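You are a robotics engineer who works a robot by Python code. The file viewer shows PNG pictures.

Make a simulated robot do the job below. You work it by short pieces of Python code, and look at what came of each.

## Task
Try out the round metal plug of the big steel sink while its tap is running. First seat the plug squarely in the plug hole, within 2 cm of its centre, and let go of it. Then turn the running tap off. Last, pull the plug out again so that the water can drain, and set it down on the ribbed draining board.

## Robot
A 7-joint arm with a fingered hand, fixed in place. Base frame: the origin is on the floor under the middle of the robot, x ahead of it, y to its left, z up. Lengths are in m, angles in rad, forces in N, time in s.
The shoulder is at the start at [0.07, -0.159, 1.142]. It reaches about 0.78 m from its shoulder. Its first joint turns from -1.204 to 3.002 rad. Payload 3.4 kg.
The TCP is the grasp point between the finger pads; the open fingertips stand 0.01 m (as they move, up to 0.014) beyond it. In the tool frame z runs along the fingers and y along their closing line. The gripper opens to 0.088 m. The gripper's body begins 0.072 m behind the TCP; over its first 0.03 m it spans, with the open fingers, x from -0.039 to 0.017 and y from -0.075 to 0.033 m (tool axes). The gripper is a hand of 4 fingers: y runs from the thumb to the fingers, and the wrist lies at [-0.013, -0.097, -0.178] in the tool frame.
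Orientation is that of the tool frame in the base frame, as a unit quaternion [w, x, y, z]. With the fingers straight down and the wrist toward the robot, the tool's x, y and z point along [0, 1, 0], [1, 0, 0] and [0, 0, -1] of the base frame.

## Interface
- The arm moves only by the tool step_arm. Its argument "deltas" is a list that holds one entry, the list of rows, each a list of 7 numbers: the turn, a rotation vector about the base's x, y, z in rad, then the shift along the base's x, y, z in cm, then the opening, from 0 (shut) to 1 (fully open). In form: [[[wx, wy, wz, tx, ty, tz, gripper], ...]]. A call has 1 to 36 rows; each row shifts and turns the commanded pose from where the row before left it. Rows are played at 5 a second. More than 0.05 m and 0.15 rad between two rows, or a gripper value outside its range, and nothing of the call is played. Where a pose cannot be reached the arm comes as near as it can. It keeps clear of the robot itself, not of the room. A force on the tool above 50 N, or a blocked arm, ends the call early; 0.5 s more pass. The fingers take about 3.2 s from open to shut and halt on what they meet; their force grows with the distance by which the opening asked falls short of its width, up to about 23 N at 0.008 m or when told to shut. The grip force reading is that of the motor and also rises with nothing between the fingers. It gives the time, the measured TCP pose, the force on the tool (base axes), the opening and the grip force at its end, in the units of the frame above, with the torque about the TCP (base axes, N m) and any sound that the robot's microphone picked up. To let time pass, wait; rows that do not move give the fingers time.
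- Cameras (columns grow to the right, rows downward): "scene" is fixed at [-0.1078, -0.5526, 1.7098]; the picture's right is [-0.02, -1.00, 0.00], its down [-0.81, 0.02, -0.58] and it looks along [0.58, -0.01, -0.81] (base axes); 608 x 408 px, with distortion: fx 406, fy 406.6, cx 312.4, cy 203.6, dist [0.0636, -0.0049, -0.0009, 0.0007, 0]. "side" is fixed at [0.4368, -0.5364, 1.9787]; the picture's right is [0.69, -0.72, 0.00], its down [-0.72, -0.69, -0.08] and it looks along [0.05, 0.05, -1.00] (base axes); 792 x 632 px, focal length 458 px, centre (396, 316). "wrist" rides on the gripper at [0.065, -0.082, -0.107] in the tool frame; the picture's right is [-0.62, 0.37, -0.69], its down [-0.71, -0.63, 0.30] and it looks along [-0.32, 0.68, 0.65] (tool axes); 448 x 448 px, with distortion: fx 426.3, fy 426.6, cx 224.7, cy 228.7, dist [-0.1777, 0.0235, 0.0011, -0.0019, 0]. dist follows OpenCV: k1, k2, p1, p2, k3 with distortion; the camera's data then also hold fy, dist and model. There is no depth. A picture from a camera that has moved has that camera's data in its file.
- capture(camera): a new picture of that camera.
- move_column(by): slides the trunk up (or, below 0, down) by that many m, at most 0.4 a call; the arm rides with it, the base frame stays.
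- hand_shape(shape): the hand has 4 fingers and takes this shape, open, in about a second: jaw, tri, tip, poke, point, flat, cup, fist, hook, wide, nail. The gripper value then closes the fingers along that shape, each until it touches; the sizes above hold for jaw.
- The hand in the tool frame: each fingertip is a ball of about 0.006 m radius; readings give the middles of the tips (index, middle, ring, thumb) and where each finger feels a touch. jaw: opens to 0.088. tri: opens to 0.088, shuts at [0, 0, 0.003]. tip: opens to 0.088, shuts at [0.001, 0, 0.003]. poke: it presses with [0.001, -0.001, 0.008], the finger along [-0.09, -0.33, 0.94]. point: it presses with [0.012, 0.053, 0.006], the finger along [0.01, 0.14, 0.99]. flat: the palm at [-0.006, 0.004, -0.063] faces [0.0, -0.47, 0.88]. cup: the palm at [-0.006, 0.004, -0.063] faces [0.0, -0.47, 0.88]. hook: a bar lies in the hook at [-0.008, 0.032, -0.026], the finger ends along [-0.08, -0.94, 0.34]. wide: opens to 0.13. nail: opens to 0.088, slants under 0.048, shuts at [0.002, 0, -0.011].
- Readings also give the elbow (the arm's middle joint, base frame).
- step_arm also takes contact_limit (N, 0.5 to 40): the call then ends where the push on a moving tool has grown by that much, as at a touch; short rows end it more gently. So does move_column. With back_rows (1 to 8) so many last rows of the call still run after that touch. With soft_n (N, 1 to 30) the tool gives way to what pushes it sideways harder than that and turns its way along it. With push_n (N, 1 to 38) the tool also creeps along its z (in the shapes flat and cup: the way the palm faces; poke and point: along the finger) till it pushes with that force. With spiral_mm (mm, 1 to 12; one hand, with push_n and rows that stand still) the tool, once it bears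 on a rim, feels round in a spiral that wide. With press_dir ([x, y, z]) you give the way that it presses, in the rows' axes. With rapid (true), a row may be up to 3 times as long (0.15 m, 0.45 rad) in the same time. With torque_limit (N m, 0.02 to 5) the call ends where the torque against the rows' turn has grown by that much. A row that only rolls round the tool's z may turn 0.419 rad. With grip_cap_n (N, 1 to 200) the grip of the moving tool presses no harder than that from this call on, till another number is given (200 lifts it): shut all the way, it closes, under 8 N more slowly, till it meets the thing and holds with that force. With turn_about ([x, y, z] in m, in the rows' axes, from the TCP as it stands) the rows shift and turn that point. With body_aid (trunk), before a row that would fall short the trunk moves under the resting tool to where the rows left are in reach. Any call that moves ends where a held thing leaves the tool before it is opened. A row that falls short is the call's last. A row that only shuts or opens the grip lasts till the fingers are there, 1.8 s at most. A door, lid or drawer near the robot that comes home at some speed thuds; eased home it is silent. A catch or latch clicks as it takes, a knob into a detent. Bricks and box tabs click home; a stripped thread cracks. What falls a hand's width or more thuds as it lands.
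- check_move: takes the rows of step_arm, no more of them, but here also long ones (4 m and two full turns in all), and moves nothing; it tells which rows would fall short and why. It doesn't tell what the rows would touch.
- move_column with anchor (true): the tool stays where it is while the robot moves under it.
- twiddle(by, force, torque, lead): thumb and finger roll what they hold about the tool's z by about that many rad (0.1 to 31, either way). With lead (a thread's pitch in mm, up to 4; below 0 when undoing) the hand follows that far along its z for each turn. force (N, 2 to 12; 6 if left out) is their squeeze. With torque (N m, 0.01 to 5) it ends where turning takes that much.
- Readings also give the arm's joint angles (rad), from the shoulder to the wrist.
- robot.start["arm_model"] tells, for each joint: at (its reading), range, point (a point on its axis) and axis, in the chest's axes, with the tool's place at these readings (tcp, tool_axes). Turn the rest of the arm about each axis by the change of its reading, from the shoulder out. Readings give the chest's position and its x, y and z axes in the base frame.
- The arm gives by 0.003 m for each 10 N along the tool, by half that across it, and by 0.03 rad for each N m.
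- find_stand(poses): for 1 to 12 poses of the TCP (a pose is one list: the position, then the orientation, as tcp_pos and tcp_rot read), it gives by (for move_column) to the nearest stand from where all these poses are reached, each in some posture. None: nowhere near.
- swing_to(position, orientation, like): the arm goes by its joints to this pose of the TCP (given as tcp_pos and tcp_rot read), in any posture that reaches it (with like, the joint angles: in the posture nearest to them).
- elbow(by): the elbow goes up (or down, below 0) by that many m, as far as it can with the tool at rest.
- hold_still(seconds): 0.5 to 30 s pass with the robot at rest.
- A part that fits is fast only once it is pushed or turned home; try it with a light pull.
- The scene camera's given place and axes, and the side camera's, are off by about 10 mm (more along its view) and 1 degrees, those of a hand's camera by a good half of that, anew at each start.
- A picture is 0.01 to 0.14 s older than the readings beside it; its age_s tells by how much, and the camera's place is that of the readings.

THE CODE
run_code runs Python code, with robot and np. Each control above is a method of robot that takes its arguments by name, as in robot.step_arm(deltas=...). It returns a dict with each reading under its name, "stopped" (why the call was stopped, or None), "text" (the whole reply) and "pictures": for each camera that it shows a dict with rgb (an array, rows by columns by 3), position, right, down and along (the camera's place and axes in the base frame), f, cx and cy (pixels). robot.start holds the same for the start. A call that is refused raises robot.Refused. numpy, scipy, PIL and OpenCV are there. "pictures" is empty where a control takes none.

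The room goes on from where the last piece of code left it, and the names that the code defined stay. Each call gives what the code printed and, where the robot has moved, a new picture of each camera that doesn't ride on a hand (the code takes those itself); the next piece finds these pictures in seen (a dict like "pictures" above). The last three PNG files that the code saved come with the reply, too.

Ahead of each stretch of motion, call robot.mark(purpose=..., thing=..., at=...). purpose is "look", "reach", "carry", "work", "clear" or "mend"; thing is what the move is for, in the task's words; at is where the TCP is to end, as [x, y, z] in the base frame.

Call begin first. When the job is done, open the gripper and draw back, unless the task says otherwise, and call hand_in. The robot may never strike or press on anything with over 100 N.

Request:
begin()

```text
The code runs in /workdir/runs/start0.
time_s: 0.0
tcp_pos: [0.53, -0.1455, 1.2496]
tcp_rot: [-0.001, 0.707, 0.707, 0.001]
force: [-0.7, 0.3, 0.4]
ft_torque: [0.02, 0.02, -0.02]
grip_width: 0.0875
grasp_force: 0.1
shape: jaw
fingertips: [[0.0051, 0.0497, 0.0018], [-0.0088, 0.0499, 0.0021], [-0.0236, 0.0496, 0.0002], [-0.0002, -0.0495, 0.0015]]
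joint angles: [2.939, 0.309, 0.353, 1.475, -0.578, -0.963, 0.374]
elbow: [0.152, -0.2348, 1.4011]
trunk travel left (down, up): [-0.764, 0.076]
chest position: [0.0008, -0.0008, 1.1417]
chest axes: [[1.0, -0.0004, -0.0004], [0.0004, 1.0, 0.001], [0.0004, -0.001, 1.0]]
at 0 s; pictures: scene, side
```

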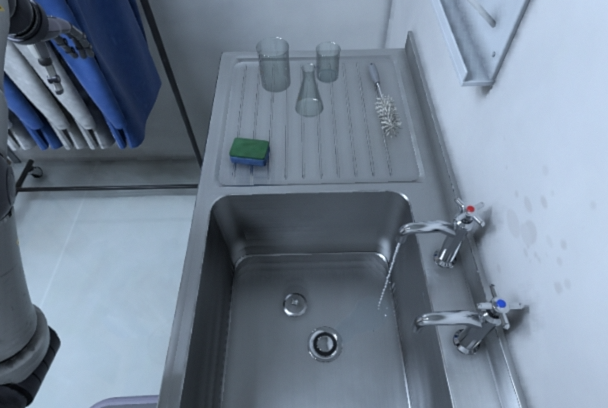

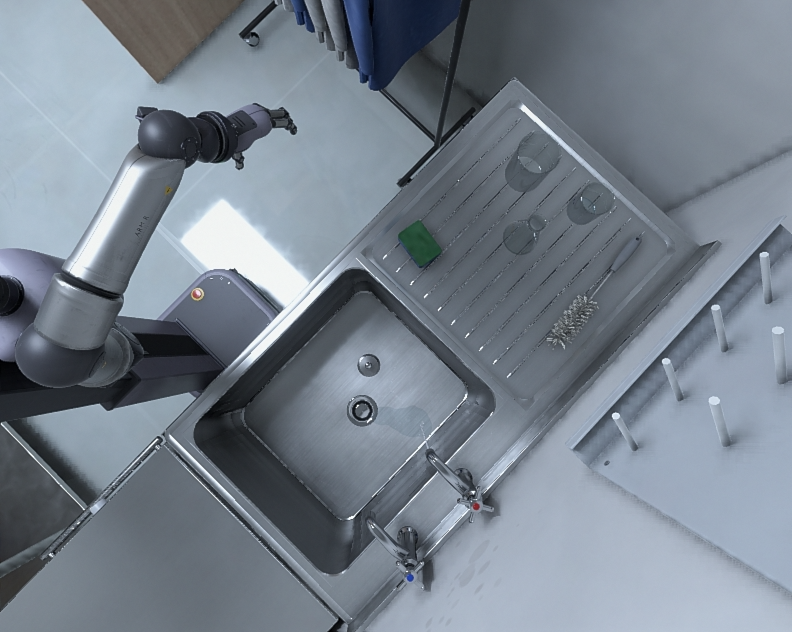

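```python
import cv2, json
from PIL import Image
s=robot.start
print(s.keys())
print(s['arm_model'])
for k,p in s['pictures'].items():
    print(k,{a:b for a,b in p.items() if a!='rgb'})
def crop(p,box,sc,name):
    im=p['rgb'] if isinstance(p,dict) else p
    x0,y0,x1,y1=box
    c=cv2.resize(np.ascontiguousarray(im[y0:y1,x0:x1]),None,fx=sc,fy=sc,interpolation=cv2.INTER_CUBIC)
    Image.fromarray(c).save(name)
crop(s['pictures']['scene'],(260,270,360,370),8,'a.png')
crop(s['pictures']['side'],(320,335,420,435),8,'b.png')
crop(s['pictures']['scene'],(370,180,540,380),5,'c.png')
```

```text
dict_keys(['stopped', 'text', 'time_s', 'tcp_pos', 'tcp_rot', 'force', 'ft_torque', 'grip_width', 'grasp_force', 'shape', 'fingertips', 'joint angles', 'elbow', 'trunk travel left (down, up)', 'chest position', 'chest axes', 'pictures', 'arm_model'])
{'at': [2.93861, 0.3091, 0.35325, 1.47498, -0.5777, -0.96255, 0.37385], 'range': [[-1.15192, 2.96706], [-0.40143, 2.56563], [-2.56563, 2.56563], [0.03491, 2.51327], [-2.86234, 2.86234], [-2.00713, 2.00713], [-3.00197, 3.00197]], 'point': [[0.0696, -0.091, 0.0004], [0.0696, -0.1576, 0.0005], [0.0856, -0.1831, 0.0788], [0.15, -0.233, 0.2591], [0.2422, -0.2146, 0.2862], [0.4318, -0.1551, 0.287], [0.4649, -0.1552, 0.243]], 'axis': [[0.0, -1.0, 0.001], [0.9796, -0.0002, -0.2011], [0.1916, -0.3032, 0.9335], [-0.2815, 0.8942, 0.3482], [0.9542, 0.299, 0.0036], [0.2909, -0.9311, 0.2203], [0.6021, -0.0008, -0.7984]], 'slides': [False, False, False, False, False, False, False], 'tcp': [0.5288, -0.1427, 0.1092], 'tool_axes': [[0.0008, 1.0, -0.0004], [1.0, -0.0008, 0.0003], [0.0003, -0.0004, -1.0]]}
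scene {'position': array([-0.1078, -0.5526,  1.7098]), 'right': array([-0.0247, -0.9997,  0.    ]), 'down': array([-0.8142,  0.0201, -0.5803]), 'along': array([ 0.5801, -0.0143, -0.8144]), 'f': 406.0, 'cx': 312.4, 'cy': 203.6, 'fy': 406.6, 'dist': array([ 0.0636, -0.0049, -0.0009,  0.0007,  0.    ]), 'model': 'radial', 'age_s': 0.114}
wrist {'position': array([ 0.4463, -0.0794,  1.3554]), 'right': array([ 0.3673, -0.6205,  0.6929]), 'down': array([-0.631 , -0.7136, -0.3045]), 'along': array([ 0.6834, -0.3254, -0.6536]), 'f': 426.3, 'cx': 224.7, 'cy': 228.7, 'fy': 426.6, 'dist': array([-0.1777,  0.0235,  0.0011, -0.0019,  0.    ]), 'model': 'radial', 'age_s': 0.021}
side {'position': array([ 0.4368, -0.5364,  1.9787]), 'right': array([ 0.6945, -0.7195,  0.    ]), 'down': array([-0.7174, -0.6925, -0.0755]), 'along': array([ 0.0544,  0.0525, -0.9971]), 'f': 458.5, 'cx': 396.0, 'cy': 316.0, 'age_s': 0.062}
at 0 s; pictures: a.png, b.png, c.png
```

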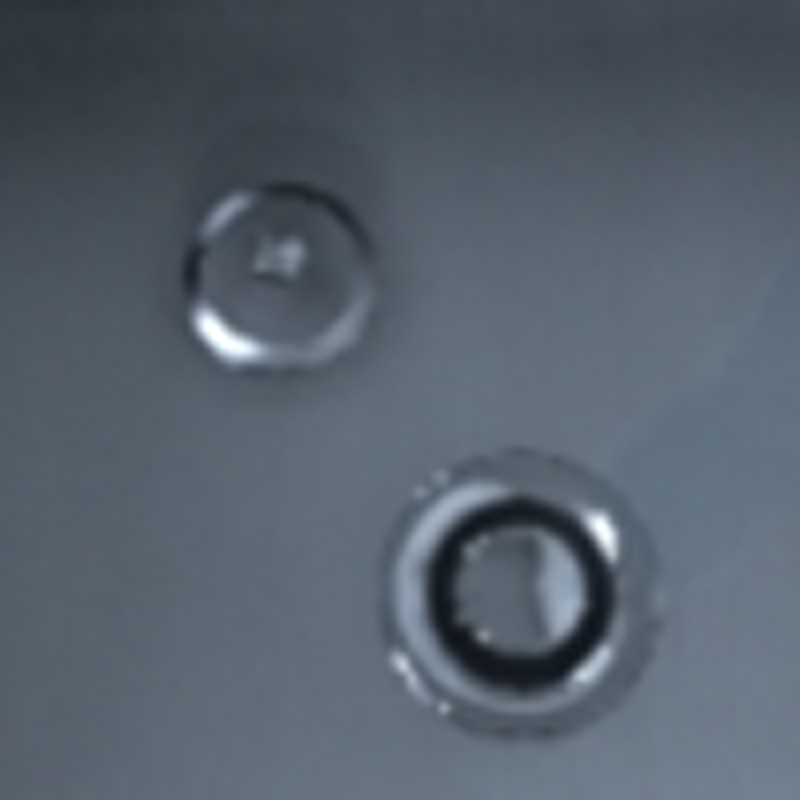

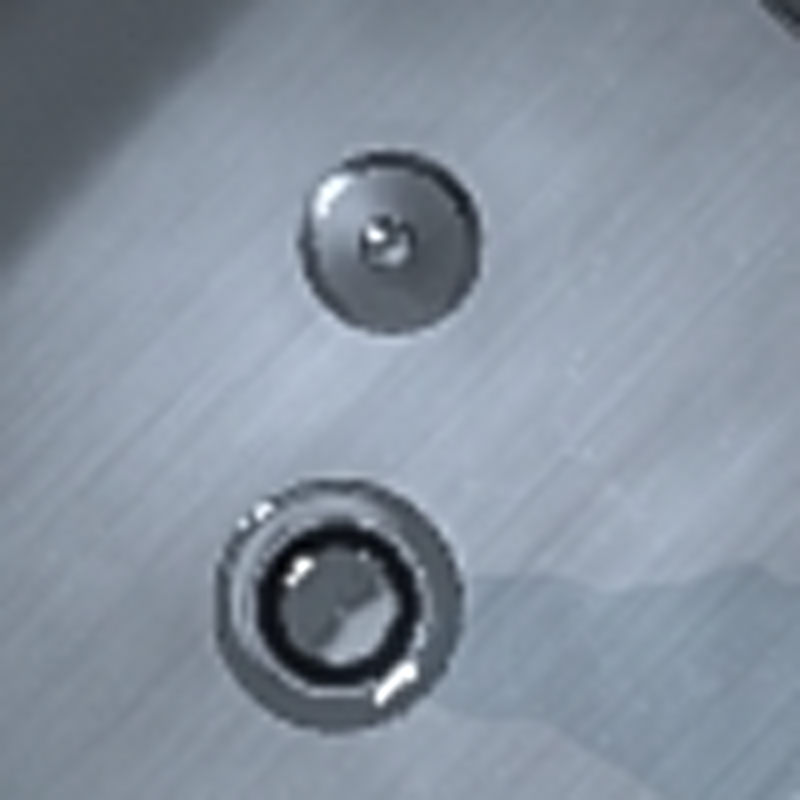

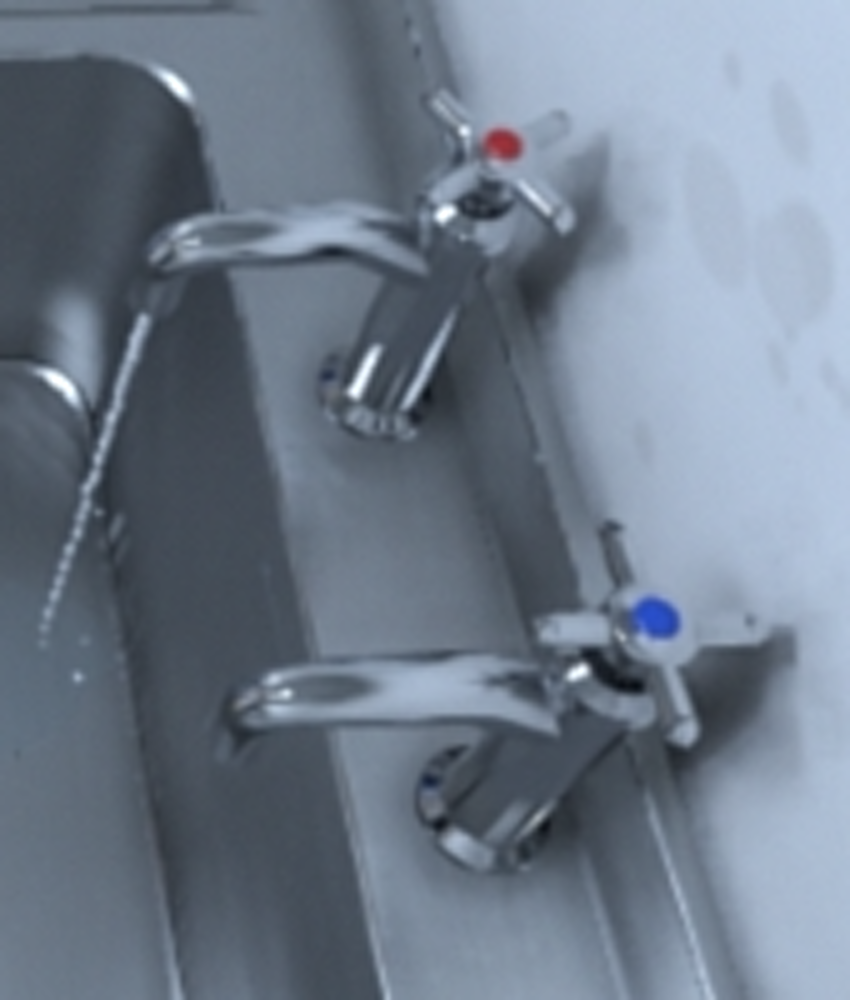

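```python
from scipy.spatial.transform import Rotation as Rot
np.set_printoptions(precision=4,suppress=True,linewidth=160)
def Kd(p):
    K=np.array([[p['f'],0,p['cx']],[0,p.get('fy',p['f']),p['cy']],[0,0,1.]])
    d=np.array(p.get('dist',np.zeros(5)),float)
    return K,d
def Rc(p): return np.array([p['right'],p['down'],p['along']]).T
def ray(p,uv):
    K,d=Kd(p)
    n=cv2.undistortPointsIter(np.array([[uv]],float),K,d,None,None,(3,50,1e-9))[0,0]
    v=Rc(p)@np.array([n[0],n[1],1.]); return np.array(p['position']),v/np.linalg.norm(v)
def proj(p,X):
    K,d=Kd(p); X=np.atleast_2d(np.array(X,float))
    c=(X-p['position'])@Rc(p)
    return cv2.projectPoints(c,np.zeros(3),np.zeros(3),K,d)[0][:,0]
def tri(*obs):
    A=np.zeros((3,3));b=np.zeros(3);rs=[ray(p,uv) for p,uv in obs]
    for o,v in rs:
        M=np.eye(3)-np.outer(v,v);A+=M;b+=M@o
    X=np.linalg.solve(A,b)
    return X,[round(float(np.linalg.norm(np.cross(X-o,v))),4) for o,v in rs]
def onz(p,uv,z):
    o,v=ray(p,uv);return o+v*(z-o[2])/v[2]
SC=s['pictures']['scene'];SD=s['pictures']['side']
for n,a,b in [('plugknob',(294.6,301.5),(367.7,364.7)),('plug',(294.5,304.3),(368.3,364.8)),('hole',(324.8,343.8),(362,410.2)),('red',(470,208.5),(476,506)),('blue',(500.5,303),(409.5,577)),('corner',(221,51),(515,77)),('sponge',(250,148),(419,242)),('spoutred',(401,238),(429,453)),('spoutblue',(417,327),(369,519)),('splash',(409,31),(719,242)),('flask',(308,67),(537,222))]:
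    print(n,*tri((SC,a),(SD,b)))
crop(SD,(350,430,520,610),5,'a.png')
crop(s['pictures']['wrist'],(0,0,448,448),2,'b.png')
crop(SD,(120,70,320,200),5,'c.png')
```

```text
plugknob [ 0.3472 -0.5081  0.5846] [0.0041, 0.0041]
plug [ 0.347  -0.5081  0.5642] [0.0031, 0.0031]
hole [ 0.2339 -0.5915  0.5572] [0.004, 0.004]
red [ 0.3285 -0.8585  1.0703] [0.0039, 0.0039]
blue [ 0.1432 -0.8596  1.068 ] [0.0052, 0.0052]
corner [ 1.1457 -0.2707  0.8631] [0.0016, 0.0016]
sponge [ 0.6626 -0.3985  0.8947] [0.0031, 0.0031]
spoutred [ 0.3272 -0.7456  0.9674] [0.0046, 0.0046]
spoutblue [ 0.1385 -0.7467  0.9695] [0.0029, 0.0029]
splash [ 1.1391 -0.902   0.9299] [0.0007, 0.0007]
flask [ 0.8439 -0.5633  1.0159] [0.0006, 0.0006]
at 0 s; pictures: a.png, b.png, c.png
```

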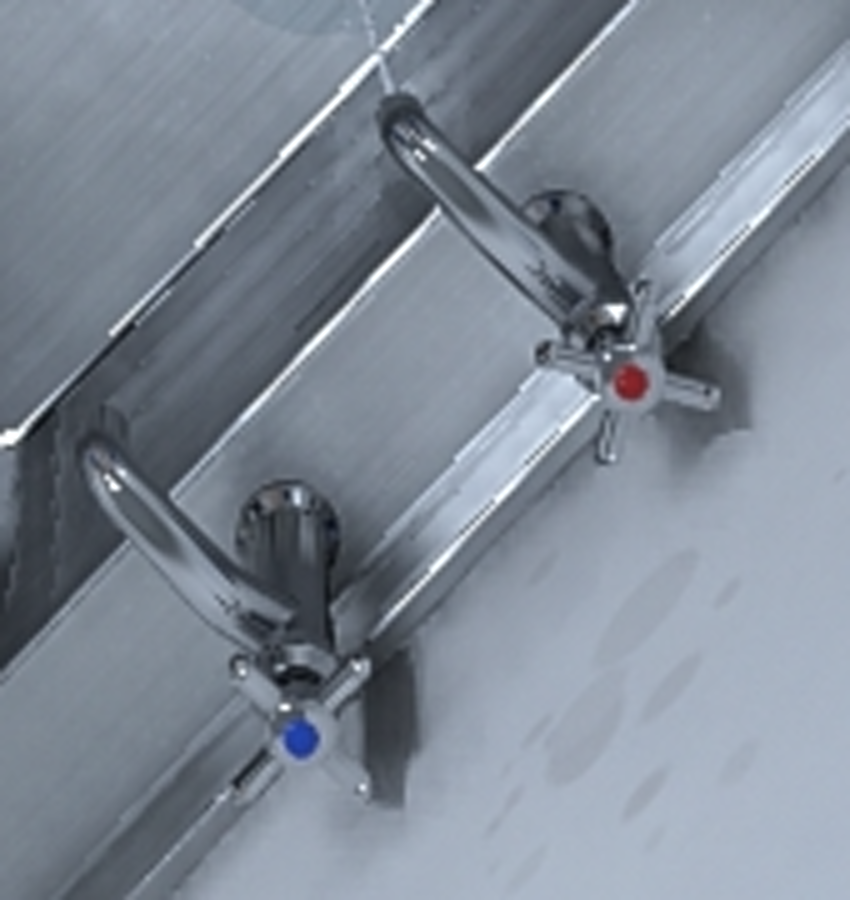

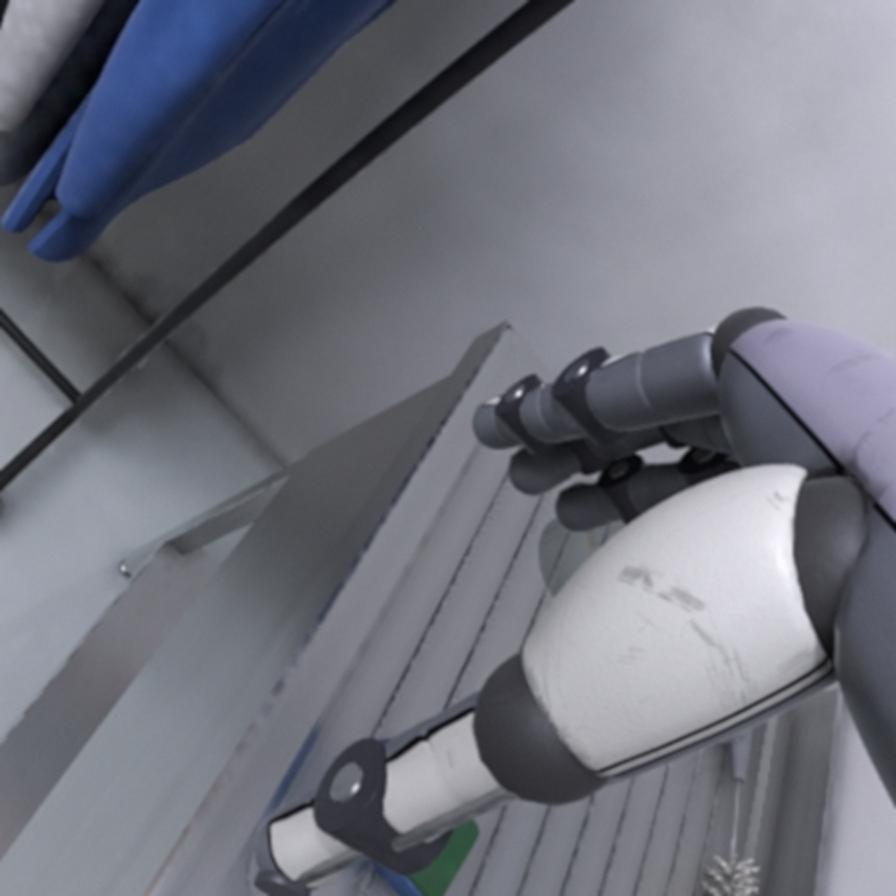

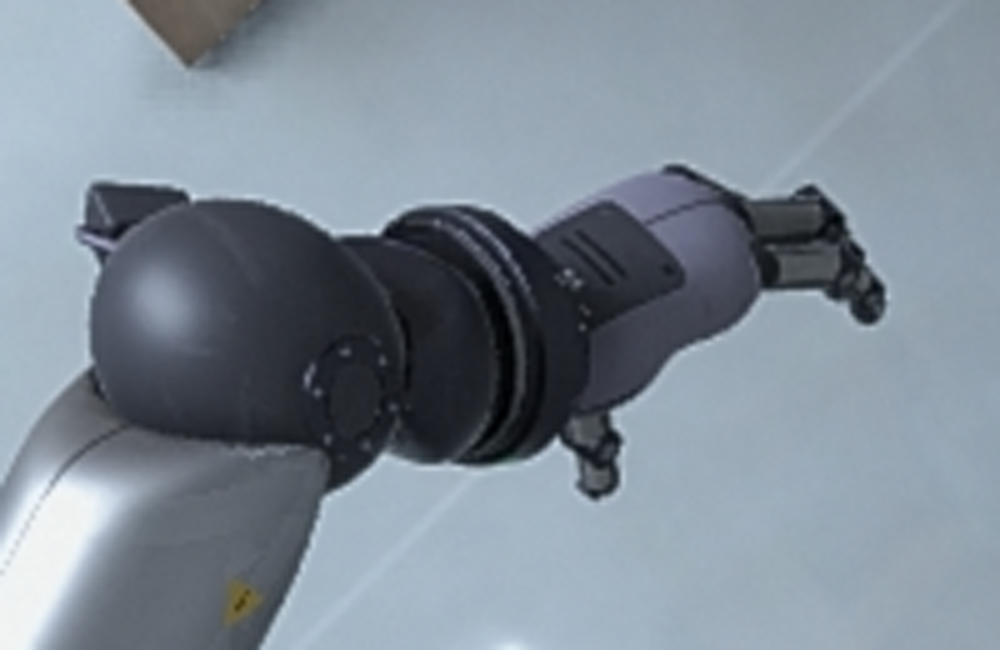

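```python
for n,uv in [('rimFR',(352,266)),('rimBR',(499,403)),('rimBL',(335,578)),('rimFL',(190,435)),('frontedge',(260,340)),('frontin',(272,348)),('backin',(440,470)),('rightin',(430,335)),('leftin',(260,511))]:
    print(n,onz(SD,uv,0.865))
for n,uv in [('flFR',(365,290)),('flBR',(470,392)),('flBL',(345,522)),('flFL',(240,415))]:
    print(n,onz(SD,uv,0.565))
for n,uv in [('rimFR',(211,198)),('rimBR',(410,193)),('frontedge',(175,320)),('frontin',(195,320)),('backin',(428,300)),('rightin',(310,193))]:
    print(n,onz(SC,uv,0.865))
# sizes
print('plug d',np.linalg.norm(onz(SD,(357.2,365),.565)-onz(SD,(380,365),.565)),np.linalg.norm(onz(SC,(282.4,304),.565)-onz(SC,(306.5,304),.565)))
print('knob d',np.linalg.norm(onz(SD,(364.3,365),.585)-onz(SD,(371,365),.585)))
print('flange d',np.linalg.norm(onz(SD,(346.3,410),.56)-onz(SD,(377.8,410),.56)),'dark',np.linalg.norm(onz(SD,(351.8,410),.56)-onz(SD,(372,410),.56)))
for uv in [(543,352),(645,285),(718,398),(606,462)]:
    print('red arm',onz(SD,(350+uv[0]/5-.4,430+uv[1]/5-.4),1.058))
for uv in [(238,663),(362,662),(366,795),(238,795)]:
    print('blue arm',onz(SD,(350+uv[0]/5-.4,430+uv[1]/5-.4),1.058))
for uv in [(438,95),(568,120),(570,225),(428,205)]:
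    print('red arm sc',onz(SC,(370+uv[0]/5-.4,180+uv[1]/5-.4),1.058))
def Q2R(q): return Rot.from_quat([q[1],q[2],q[3],q[0]]).as_matrix()
def R2Q(R):
    q=Rot.from_matrix(R).as_quat(); return [float(q[3]),float(q[0]),float(q[1]),float(q[2])]
R0=Q2R(s['tcp_rot'])
tips=np.array(s['fingertips'])@R0.T+s['tcp_pos']
print(proj(SD,tips),proj(SC,tips))
crop(SC,(0,0,130,110),7,'a.png')
crop(SC,(170,30,450,220),4,'b.png')
crop(SD,(340,70,720,430),3,'c.png')
```

```text
rimFR [ 0.5111 -0.3145  0.865 ]
rimBR [ 0.5186 -0.8013  0.865 ]
rimBL [-0.0428 -0.8014  0.865 ]
rimFL [-0.0494 -0.3217  0.865 ]
frontedge [ 0.2264 -0.2809  0.865 ]
frontin [ 0.2329 -0.3156  0.865 ]
backin [ 0.3062 -0.8078  0.865 ]
rightin [ 0.5216 -0.5693  0.865 ]
leftin [-0.0574 -0.5674  0.865 ]
flFR [ 0.5053 -0.3365  0.565 ]
flBR [ 0.5034 -0.7862  0.565 ]
flBL [-0.0365 -0.7813  0.565 ]
flFL [-0.033  -0.3303  0.565 ]
rimFR [ 0.518  -0.3072  0.865 ]
rimBR [ 0.5213 -0.8212  0.865 ]
frontedge [ 0.2009 -0.2711  0.865 ]
frontin [ 0.1995 -0.3128  0.865 ]
backin [ 0.2312 -0.8118  0.865 ]
rightin [ 0.5279 -0.562   0.865 ]
plug d 0.06993846358021859 0.07073721231980909
knob d 0.02026133630409709
flange d 0.09625765115056358 dark 0.06172712867432968
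red arm [ 0.312  -0.8259  1.058 ]
red arm [ 0.3583 -0.8371  1.058 ]
red arm [ 0.3467 -0.887   1.058 ]
red arm [ 0.2987 -0.8722  1.058 ]
blue arm [ 0.1449 -0.8214  1.058 ]
blue arm [ 0.1785 -0.8557  1.058 ]
blue arm [ 0.1439 -0.891   1.058 ]
blue arm [ 0.1096 -0.8555  1.058 ]
red arm sc [ 0.3614 -0.8497  1.058 ]
red arm sc [ 0.3481 -0.8967  1.058 ]
red arm sc [ 0.3    -0.8845  1.058 ]
red arm sc [ 0.3101 -0.8341  1.058 ]
[[283.5853 121.3174]
 [289.6704 126.9783]
 [295.6457 132.5927]
 [242.9805 165.4271]] [[79.8594 49.5372]
 [87.8159 49.7057]
 [95.6264 48.9569]
 [65.7883 84.4473]]
at 0 s; pictures: a.png, b.png, c.png
```

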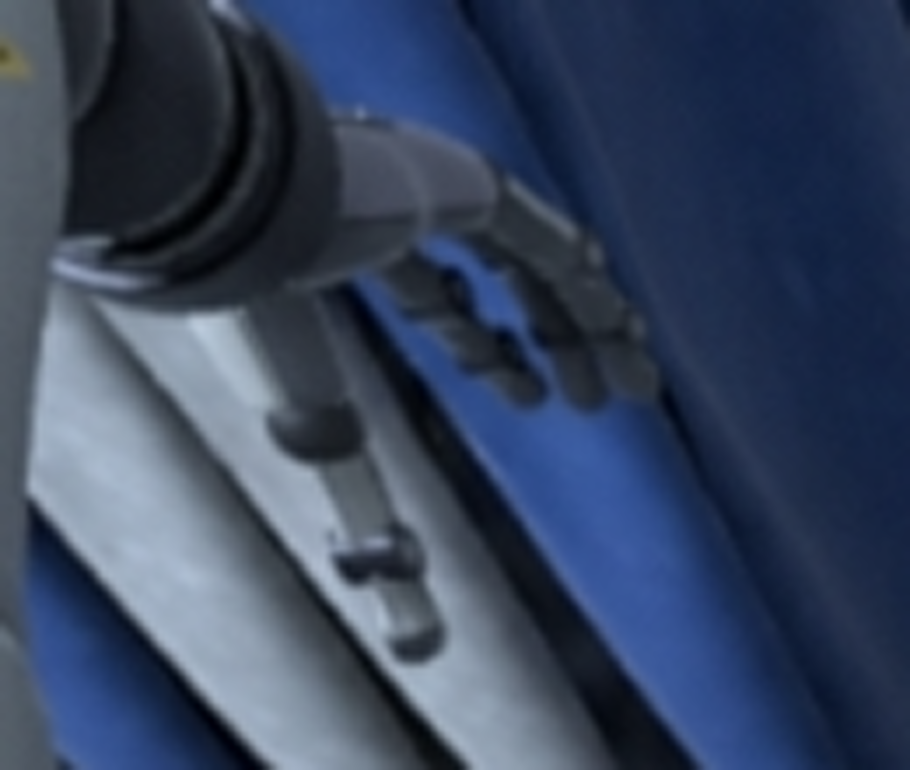

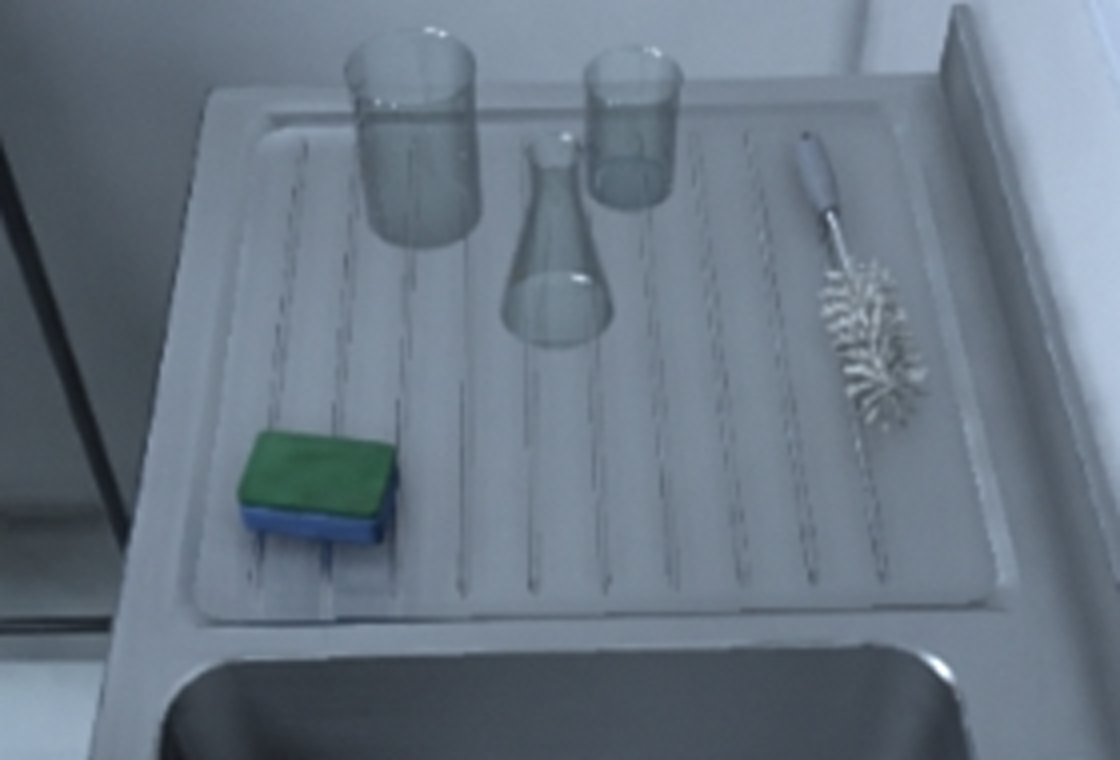

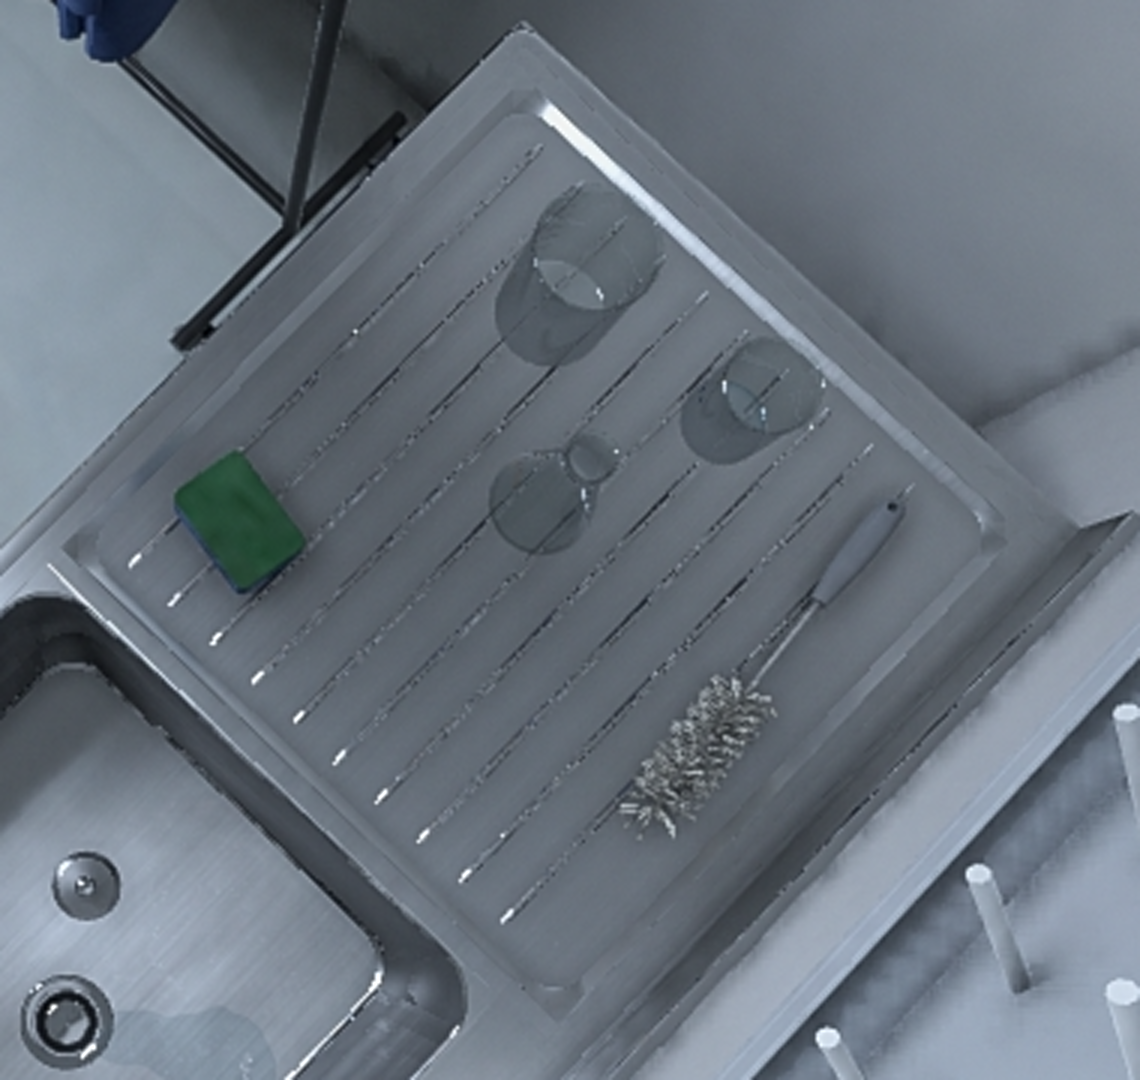

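```python
am=s['arm_model']
def fk(q,chest=np.array([0.0008,-0.0008,1.1417])):
    R=np.eye(3);t=np.zeros(3);pts=[]
    for i in range(7):
        p=np.array(am['point'][i]);a=np.array(am['axis'][i]);a=a/np.linalg.norm(a)
        pts.append(R@p+t+chest)
        Ri=Rot.from_rotvec(a*(q[i]-am['at'][i])).as_matrix()
        t=R@(p-Ri@p)+t;R=R@Ri
    return R@np.array(am['tcp'])+t+chest,R@np.array(am['tool_axes']).T,np.array(pts)
P=np.array(am['point']);print(np.linalg.norm(P[3]-P[1]),np.linalg.norm(P[5]-P[3]))
for e in [0.035,0.1,0.2,0.3,0.4,0.5,0.7]:
    q=list(am['at']);q[3]=e;pp=fk(q)[2];print(e,np.linalg.norm(pp[5]-pp[1]))
RD=np.array([[0,1,0],[1,0,0],[0,0,-1.]]).T
def ori(yaw,tilt=0):
    return Rot.from_euler('z',yaw,degrees=True).as_matrix()@Rot.from_euler('y',-tilt,degrees=True).as_matrix()@RD
def pose(p,R): return [float(x) for x in p]+R2Q(R)
for uv in [(133,565),(172,603),(214,642),(256,681),(297,720),(338,761),(379,801),(421,839),(463,880),(505,919)]:
    print('rib',onz(SD,(340+uv[0]/3-.33,70+uv[1]/3-.33),0.86))
for n,p,R in [('plug',(0.347,-0.508,0.585),ori(-45)),('hole',(0.234,-0.5915,0.575),ori(-45)),('board',(0.625,-0.51,0.885),ori(-35)),('board2',(0.64,-0.52,0.885),ori(-35)),('tap0',(0.3285,-0.8585,1.06),ori(-70)),('tap30',(0.3285,-0.8585,1.06),ori(-70,30)),('tap45',(0.3285,-0.8585,1.06),ori(-70,45))]:
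    r=robot.find_stand(poses=[pose(p,R)]);print(n,r['text'])
def rows_path(ps,Rs,gs):
    rows=[]
    for i in range(1,len(ps)):
        w=Rot.from_matrix(Rs[i]@Rs[i-1].T).as_rotvec()
        rows.append([float(x) for x in w]+[float(x) for x in (np.array(ps[i])-ps[i-1])*100]+[float(gs[i])])
    return rows
def bez(C,t):
    C=[np.array(c,float) for c in C]
    while len(C)>1: C=[(1-t)*a+t*b for a,b in zip(C[:-1],C[1:])]
    return C[0]
def ease(n,a=0.25):
    t=(np.arange(n)+.5)/n;v=np.minimum(1,np.minimum(t,1-t)/a);u=np.r_[0,np.cumsum(v)];return u/u[-1]
def curve(C,Ra,Rb,ga,gb,n,rspan=(0,1)):
    T=np.linspace(0,1,400);X=np.array([bez(C,t) for t in T]);L=np.r_[0,np.cumsum(np.linalg.norm(np.diff(X,axis=0),axis=1))]
    u=ease(n);ts=np.interp(u*L[-1],L,T) if L[-1]>1e-6 else u
    ps=[bez(C,t) for t in ts];w=Rot.from_matrix(Rb@Ra.T).as_rotvec()
    ur=np.clip((u-rspan[0])/(rspan[1]-rspan[0]),0,1)
    Rs=[Rot.from_rotvec(w*x).as_matrix()@Ra for x in ur]
    return ps,Rs,[ga+(gb-ga)*x for x in u]
p0=np.array(s['tcp_pos'])
ps,Rs,gs=curve([p0,(0.42,-0.47,1.17),(0.347,-0.508,1.1),(0.347,-0.508,0.72)],R0,ori(-45),1,.55,24)
r=robot.check_move(deltas=[rows_path(ps,Rs,gs)]);print(r)
```

```text
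0.28111079666209904 0.29369722504647544
0.035 0.5728749611777477
0.1 0.574102739960943
0.2 0.5748079619306429
0.3 0.5740771526470161
0.4 0.5719121413928959
0.5 0.5683183474701308
0.7 0.5568839501961589
rib [ 0.5806 -0.3564  0.86  ]
rib [ 0.5802 -0.4014  0.86  ]
rib [ 0.5809 -0.4487  0.86  ]
rib [ 0.5815 -0.4957  0.86  ]
rib [ 0.5816 -0.5419  0.86  ]
rib [ 0.5805 -0.5891  0.86  ]
rib [ 0.58   -0.6354  0.86  ]
rib [ 0.5813 -0.6811  0.86  ]
rib [ 0.5808 -0.7282  0.86  ]
rib [ 0.5814 -0.774   0.86  ]
plug by: -0.1
hole by: -0.2
board by: None
board2 by: None
tap0 by: None
tap30 by: None
tap45 by: None
{'stopped': None, 'text': 'every row is in reach\nfingertips at the last pose, as now bent (base frame): [[0.385, -0.538, 0.719], [0.375, -0.548, 0.718], [0.366, -0.558, 0.721], [0.311, -0.471, 0.72]]', 'every row is in reach': '', 'fingertips at the last pose, as now bent (base frame)': [[0.385, -0.538, 0.719], [0.375, -0.548, 0.718], [0.366, -0.558, 0.721], [0.311, -0.471, 0.72]], 'pictures': {}}
at 0 s; pictures: scene, side
```

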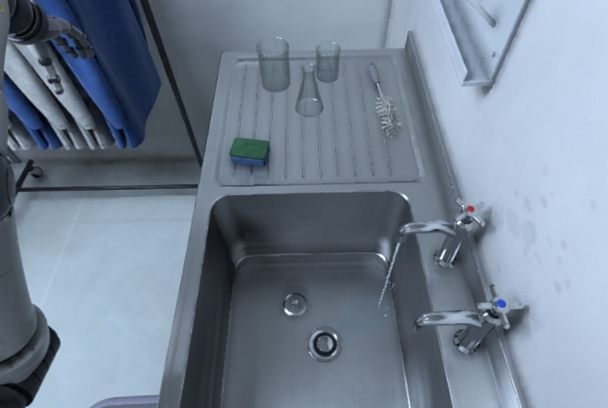

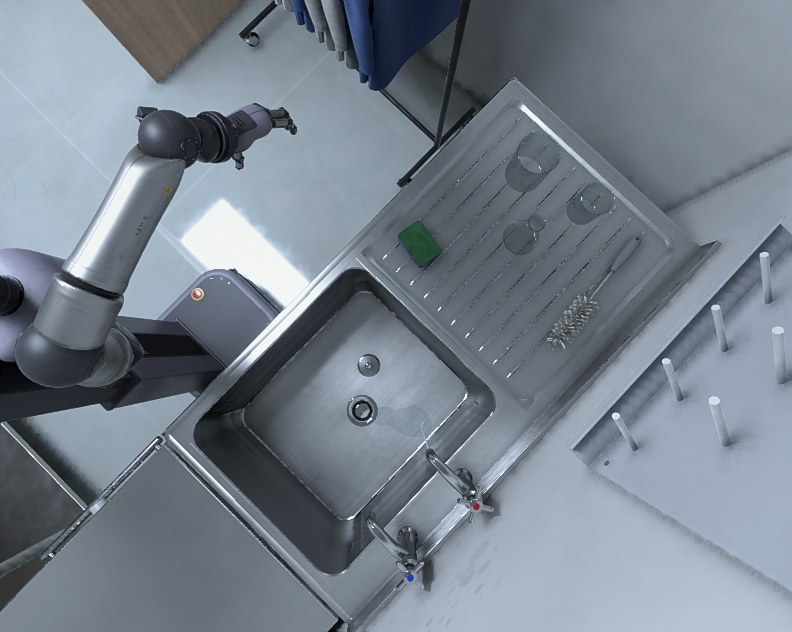

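```python
def chk(wps,p=None,R=None,g=.5):
    ps=[p0 if p is None else p]+[np.array(w[0],float) for w in wps];Rs=[R0 if R is None else R]+[w[1] for w in wps]
    r=robot.check_move(deltas=[rows_path(ps,Rs,[g]*len(ps))]);return r['text'].split('\nfingertips')[0]
print('plug',chk([((0.36,-0.5,1.1),ori(-30)),((0.347,-0.508,0.585),ori(-45))]))
for y in (-45,-60):
  print('hole',chk([((0.36,-0.5,1.1),ori(-30)),((0.347,-0.508,0.585),ori(y)),((0.234,-0.5915,0.57),ori(y))]))
for t in (20,30,40,50,60):
    print('tap',t,chk([((0.33,-0.6,1.15),ori(-50,t)),((0.3285,-0.8585,1.06),ori(-73,t))]))
for p in [(0.61,-0.5,0.885),(0.625,-0.519,0.885),(0.64,-0.519,0.885)]:
  for t in (0,8):
    print('board',p,t,chk([((0.5,-0.45,1.1),ori(-30)),(p,ori(-40,t))]))
```

```text
plug every row is in reach
hole every row is in reach
hole would fall short: row 3 (row 3: joint 5 at its end (1 is at the shoulder); short by 0.134 m and 0.017 rad; another posture of the arm reaches the last pose; with body_aid the robot looks for a place from which the rows are in reach)
tap 20 would fall short: row 2 (row 2: the arm is stretched; short by 0.024 m and 0.035 rad; no clear posture reaches the last pose from here; with body_aid the robot looks for a place from which the rows are in reach)
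tap 30 every row is in reach
tap 40 every row is in reach
tap 50 would fall short: row 2 (row 2: joint 1, 5 at its end (1 is at the shoulder); short by 0.17 m and 0.262 rad; another posture of the arm reaches the last pose; with body_aid the robot looks for a place from which the rows are in reach)
tap 60 would fall short: row 2 (row 2: joint 1, 5 at its end (1 is at the shoulder); short by 0.227 m and 0.332 rad; another posture of the arm reaches the last pose; with body_aid the robot looks for a place from which the rows are in reach)
board (0.61, -0.5, 0.885) 0 every row is in reach
board (0.61, -0.5, 0.885) 8 every row is in reach
board (0.625, -0.519, 0.885) 0 every row is in reach
board (0.625, -0.519, 0.885) 8 every row is in reach
board (0.64, -0.519, 0.885) 0 would fall short: row 2 (row 2: the arm is stretched; short by 0.008 m and 0.0 rad; the last pose is in reach with the trunk moved by -0.05 m; with body_aid the robot looks for a place from which the rows are in reach)
board (0.64, -0.519, 0.885) 8 every row is in reach
at 0 s; pictures: scene, side
```

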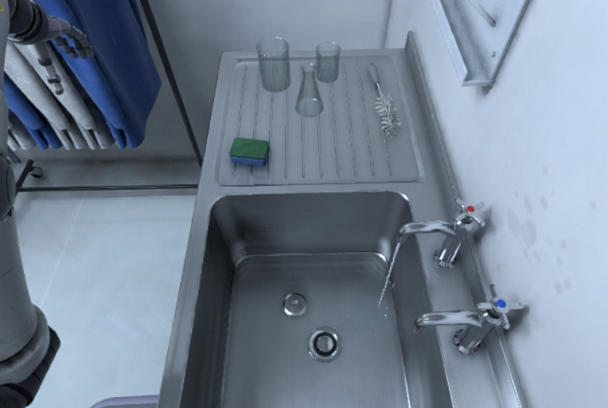

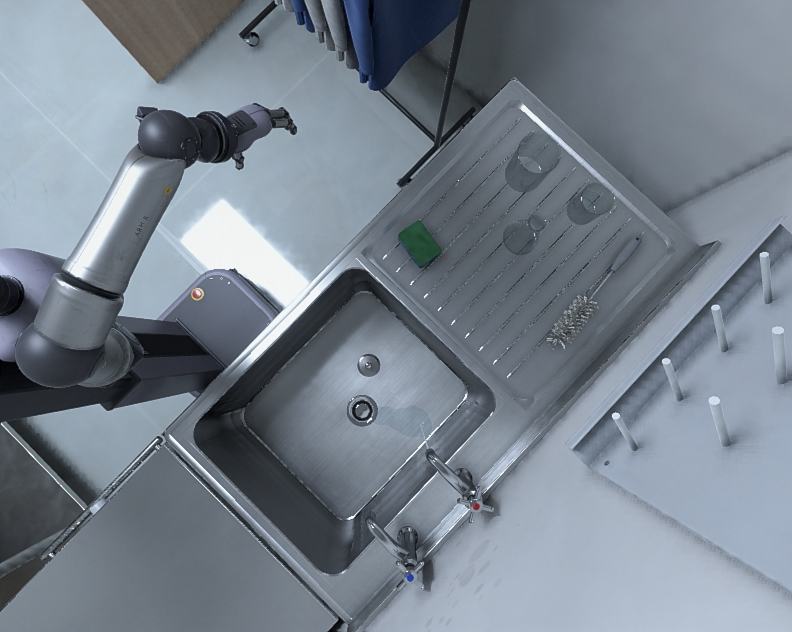

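```python
def jac(q,ch):
    p,R,_=fk(q,ch);J=np.zeros((6,7))
    for i in range(7):
        d=np.array(q,float);d[i]+=1e-5;p2,R2,_=fk(d,ch)
        J[:3,i]=(p2-p)/1e-5;J[3:,i]=Rot.from_matrix(R2@R.T).as_rotvec()/1e-5
    return p,R,J
CH=np.array(s['chest position'])
def ik(q,p,R,ch=CH):
    q=np.array(q,float)
    for _ in range(30):
        pp,RR,J=jac(q,ch);e=np.r_[p-pp,Rot.from_matrix(R@RR.T).as_rotvec()]
        if np.linalg.norm(e)<1e-4:break
        dq=J.T@np.linalg.solve(J@J.T+1e-4*np.eye(6),e);q+=dq*min(1,.1/np.abs(dq).max())
    return q
def sim(q,ps,Rs,ch=CH,every=4):
    for i,(p,R) in enumerate(zip(ps,Rs)):
        q=ik(q,p,R,ch)
        if (every and i%every==0 and i) or i==len(ps)-1:
            pts=fk(q,ch)[2];print(np.round(p,3),np.round(q,2),'el',np.round(pts[3],3),'wr',np.round(pts[5],3))
    return q
for yaw in (-10,-25,-40):
    print('yaw',yaw)
    ps,Rs,gs=curve([p0,(0.42,-0.47,1.17),(0.347,-0.508,1.1),(0.347,-0.508,0.585)],R0,ori(yaw),1,.55,24)
    q=sim(s['joint angles'],ps,Rs)
    ps2,Rs2,gs2=curve([ps[-1],(0.234,-0.5915,0.575)],Rs[-1],Rs[-1],.5,.5,8)
    q=sim(q,ps2,Rs2)
    print(robot.check_move(deltas=[rows_path(ps+ps2[1:],Rs+Rs2[1:],gs+gs2[1:])])['text'])
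```

```text
yaw -10
[ 0.509 -0.206  1.234] [ 3.04  0.45  0.24  1.6  -0.64 -0.92  0.31] el [ 0.124 -0.273  1.393] wr [ 0.412 -0.218  1.412]
[ 0.444 -0.362  1.171] [ 3.37  0.78 -0.17  1.78 -0.84 -0.89  0.09] el [ 0.053 -0.357  1.34 ] wr [ 0.347 -0.371  1.349]
[ 0.381 -0.472  1.025] [ 3.69  0.95 -0.83  1.86 -1.   -0.63 -0.17] el [ 0.01  -0.398  1.277] wr [ 0.284 -0.476  1.202]
[ 0.355 -0.502  0.832] [ 3.65  1.24 -1.26  1.74 -1.09 -0.19 -0.3 ] el [ 0.047 -0.432  1.203] wr [ 0.257 -0.503  1.01 ]
[ 0.347 -0.508  0.651] [ 6.25  1.35 -4.01  1.23 -0.01 -0.08 -1.57] el [ 0.086 -0.427  1.06 ] wr [ 0.25  -0.505  0.829]
[ 0.347 -0.508  0.585] [ 6.38  1.08 -4.06  0.87 -0.09 -0.19 -1.63] el [ 0.103 -0.394  0.993] wr [ 0.249 -0.504  0.763]
[ 0.29 -0.55  0.58] [ 6.25  1.03 -3.9   0.67 -0.05 -0.39 -1.77] el [ 0.085 -0.389  0.982] wr [ 0.193 -0.545  0.758]
[ 0.234 -0.592  0.575] [ 6.36  0.89 -3.88  0.17 -0.11 -0.74 -1.85] el [ 0.106 -0.363  0.953] wr [ 0.136 -0.581  0.758]
would fall short: row 30, 31 (row 30: joint 1 at its end (1 is at the shoulder); short by 0.012 m and 0.0 rad; the last pose is in reach with the trunk moved by -0.1 m; with body_aid the robot looks for a place from which the rows are in reach)
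fingertips at the last pose, as now bent (base frame): [[0.282, -0.594, 0.573], [0.281, -0.608, 0.572], [0.279, -0.621, 0.575], [0.184, -0.581, 0.574]]
yaw -25
[ 0.509 -0.206  1.234] [ 3.04  0.44  0.24  1.61 -0.64 -0.92  0.33] el [ 0.123 -0.271  1.394] wr [ 0.411 -0.216  1.412]
[ 0.444 -0.362  1.171] [ 3.36  0.72 -0.19  1.8  -0.85 -0.86  0.17] el [ 0.053 -0.347  1.35 ] wr [ 0.346 -0.364  1.349]
[ 0.381 -0.472  1.025] [ 3.59  0.87 -0.8   1.91 -1.05 -0.54  0.04] el [ 0.017 -0.386  1.299] wr [ 0.284 -0.463  1.202]
[ 0.355 -0.502  0.832] [ 2.82  1.   -0.81  1.81 -1.14  0.19  0.25] el [ 0.131 -0.405  1.262] wr [ 0.258 -0.484  1.01 ]
[ 0.347 -0.508  0.651] [ 1.48  1.19  0.25  1.33 -0.89  0.39  0.1 ] el [ 0.179 -0.415  1.105] wr [ 0.253 -0.481  0.829]
[ 0.347 -0.508  0.585] [ 1.04  0.97  0.43  1.   -0.94  0.45  0.4 ] el [ 0.202 -0.383  1.036] wr [ 0.254 -0.478  0.763]
[ 0.29 -0.55  0.58] [ 0.87  1.01  0.44  0.87 -1.15  0.56  0.67] el [ 0.176 -0.388  1.019] wr [ 0.197 -0.52   0.758]
[ 0.234 -0.592  0.575] [ 0.56  0.96  0.43  0.57 -1.23  0.69  0.99] el [ 0.139 -0.38   0.983] wr [ 0.141 -0.562  0.753]
every row is in reach
fingertips at the last pose, as now bent (base frame): [[0.28, -0.606, 0.573], [0.275, -0.619, 0.572], [0.269, -0.632, 0.575], [0.188, -0.569, 0.574]]
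yaw -40
[ 0.509 -0.206  1.234] [ 3.04  0.43  0.23  1.61 -0.64 -0.92  0.35] el [ 0.123 -0.268  1.396] wr [ 0.411 -0.214  1.412]
[ 0.444 -0.362  1.171] [ 3.35  0.67 -0.2   1.81 -0.85 -0.83  0.25] el [ 0.054 -0.337  1.359] wr [ 0.347 -0.356  1.349]
[ 0.381 -0.472  1.025] [ 3.47  0.78 -0.77  1.95 -1.09 -0.45  0.25] el [ 0.031 -0.369  1.324] wr [ 0.286 -0.451  1.202]
[ 0.355 -0.502  0.832] [ 2.48  0.76 -0.74  1.86 -0.87  0.41  0.42] el [ 0.204 -0.365  1.279] wr [ 0.264 -0.467  1.01 ]
[ 0.347 -0.508  0.651] [ 1.55  0.89 -0.11  1.4  -0.5   0.54  0.32] el [ 0.243 -0.378  1.11 ] wr [ 0.262 -0.459  0.829]
[ 0.347 -0.508  0.585] [ 1.16  0.8   0.11  1.08 -0.44  0.5   0.43] el [ 0.24  -0.357  1.039] wr [ 0.265 -0.455  0.763]
[ 0.29 -0.55  0.58] [ 1.01  0.91  0.18  0.99 -0.68  0.54  0.61] el [ 0.204 -0.376  1.026] wr [ 0.208 -0.497  0.758]
[ 0.234 -0.592  0.575] [ 0.76  0.94  0.24  0.78 -0.87  0.6   0.89] el [ 0.167 -0.381  1.   ] wr [ 0.152 -0.539  0.753]
every row is in reach
fingertips at the last pose, as now bent (base frame): [[0.274, -0.618, 0.573], [0.266, -0.629, 0.572], [0.257, -0.64, 0.575], [0.195, -0.558, 0.574]]
at 0 s; pictures: scene, side
```

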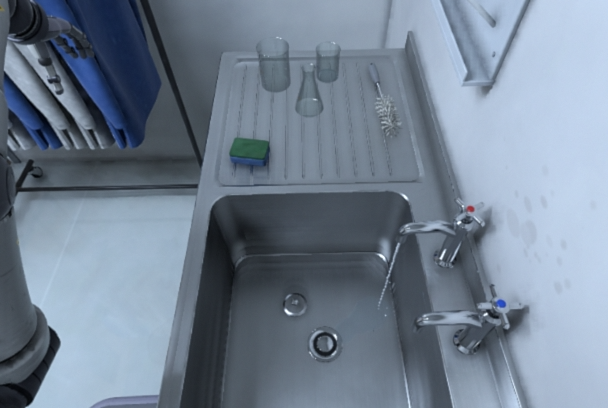

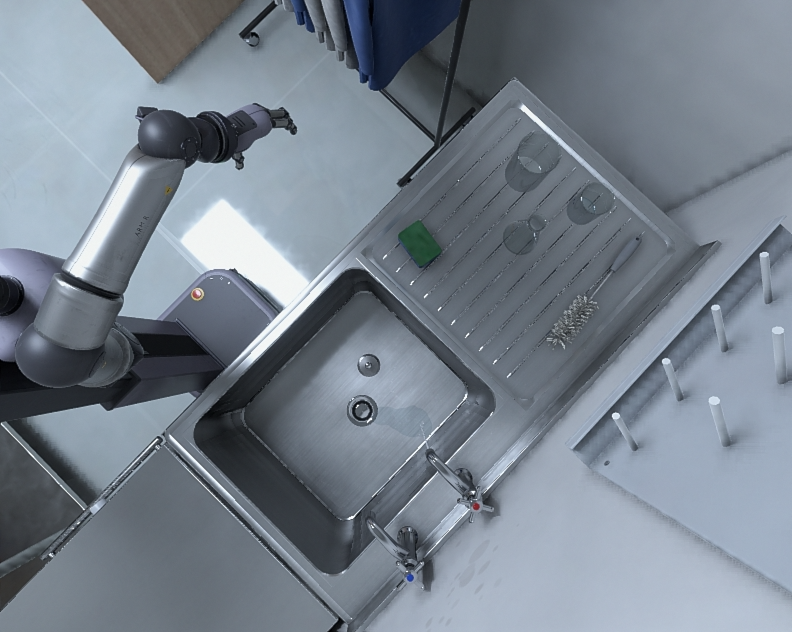

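```python
LOG=[dict(r=s,pics=s['pictures'])]
cur=dict(p=p0.copy(),R=R0.copy(),g=1.0)
def show(r): print(r['text'])
def go(C,Rb=None,gb=None,n=10,rspan=(0,1),check=True,quiet=False,**kw):
    Rb=cur['R'] if Rb is None else Rb;gb=cur['g'] if gb is None else gb
    ps,Rs,gs=curve([cur['p']]+list(C),cur['R'],Rb,cur['g'],gb,n,rspan)
    return play(ps,Rs,gs,check,quiet,**kw)
def play(ps,Rs,gs,check=True,quiet=False,**kw):
    global last
    rows=rows_path(ps,Rs,gs)
    if check:
        t=robot.check_move(deltas=[rows])['text']
        if not t.startswith('every'): raise Exception(t)
    r=robot.step_arm(deltas=[rows],**kw);last=r
    if r['stopped']: cur.update(p=np.array(r['tcp_pos']),R=Q2R(r['tcp_rot']),g=gs[-1])
    else: cur.update(p=np.array(ps[-1],float),R=Rs[-1],g=gs[-1])
    if not quiet: show(r)
    return r
def snap():
    pics={}
    for c in ('wrist','scene','side'):
        pics[c]=robot.capture(camera=c)['pictures'][c]
    LOG.append(dict(r=last,pics=pics));print('log',len(LOG)-1);return pics
RP=ori(-40)
robot.mark(purpose='reach',thing='plug',at=[0.347,-0.508,0.585])
r=robot.hand_shape(shape='tri');print(r['fingertips'])
r=go([(0.42,-0.46,1.17),(0.347,-0.495,1.1),(0.347,-0.5,0.715)],RP,.6,22,rspan=(0,.8))
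pc=snap();crop(pc['wrist'],(0,0,448,448),2,'a.png')
```

```text
[[0.0067, 0.0487, 0.002], [-0.0068, 0.0503, 0.0032], [-0.0211, -0.0053, -0.0419], [-0.0002, -0.0495, 0.0015]]
time_s: 6.6
tcp_pos: [0.3437, -0.4965, 0.7151]
tcp_rot: [-0.001, 0.907, 0.421, 0.002]
force: [-0.5, 0.1, -0.4]
ft_torque: [0.03, 0.01, -0.03]
grip_width: 0.0526
grasp_force: 0.1
shape: tri
fingertips: [[0.0065, 0.033, 0.0034], [-0.0076, 0.033, 0.0034], [-0.0212, -0.0061, -0.0467], [-0.0005, -0.0336, 0.0023]]
joint angles: [2.538, 2.304, 0.384, 1.688, -2.646, -0.81, 0.75]
elbow: [-0.0102, -0.3741, 0.9786]
joints allow a turn about the tool's z of: [1.047, -0.524]
trunk travel left (down, up): [-0.764, 0.076]
chest position: [-0.001, -0.0024, 1.1407]
chest axes: [[1.0, 0.0, 0.0003], [0.0, 1.0, 0.0018], [-0.0003, -0.0018, 1.0]]
log 1
at 7 s; pictures: scene, side, a.png
```

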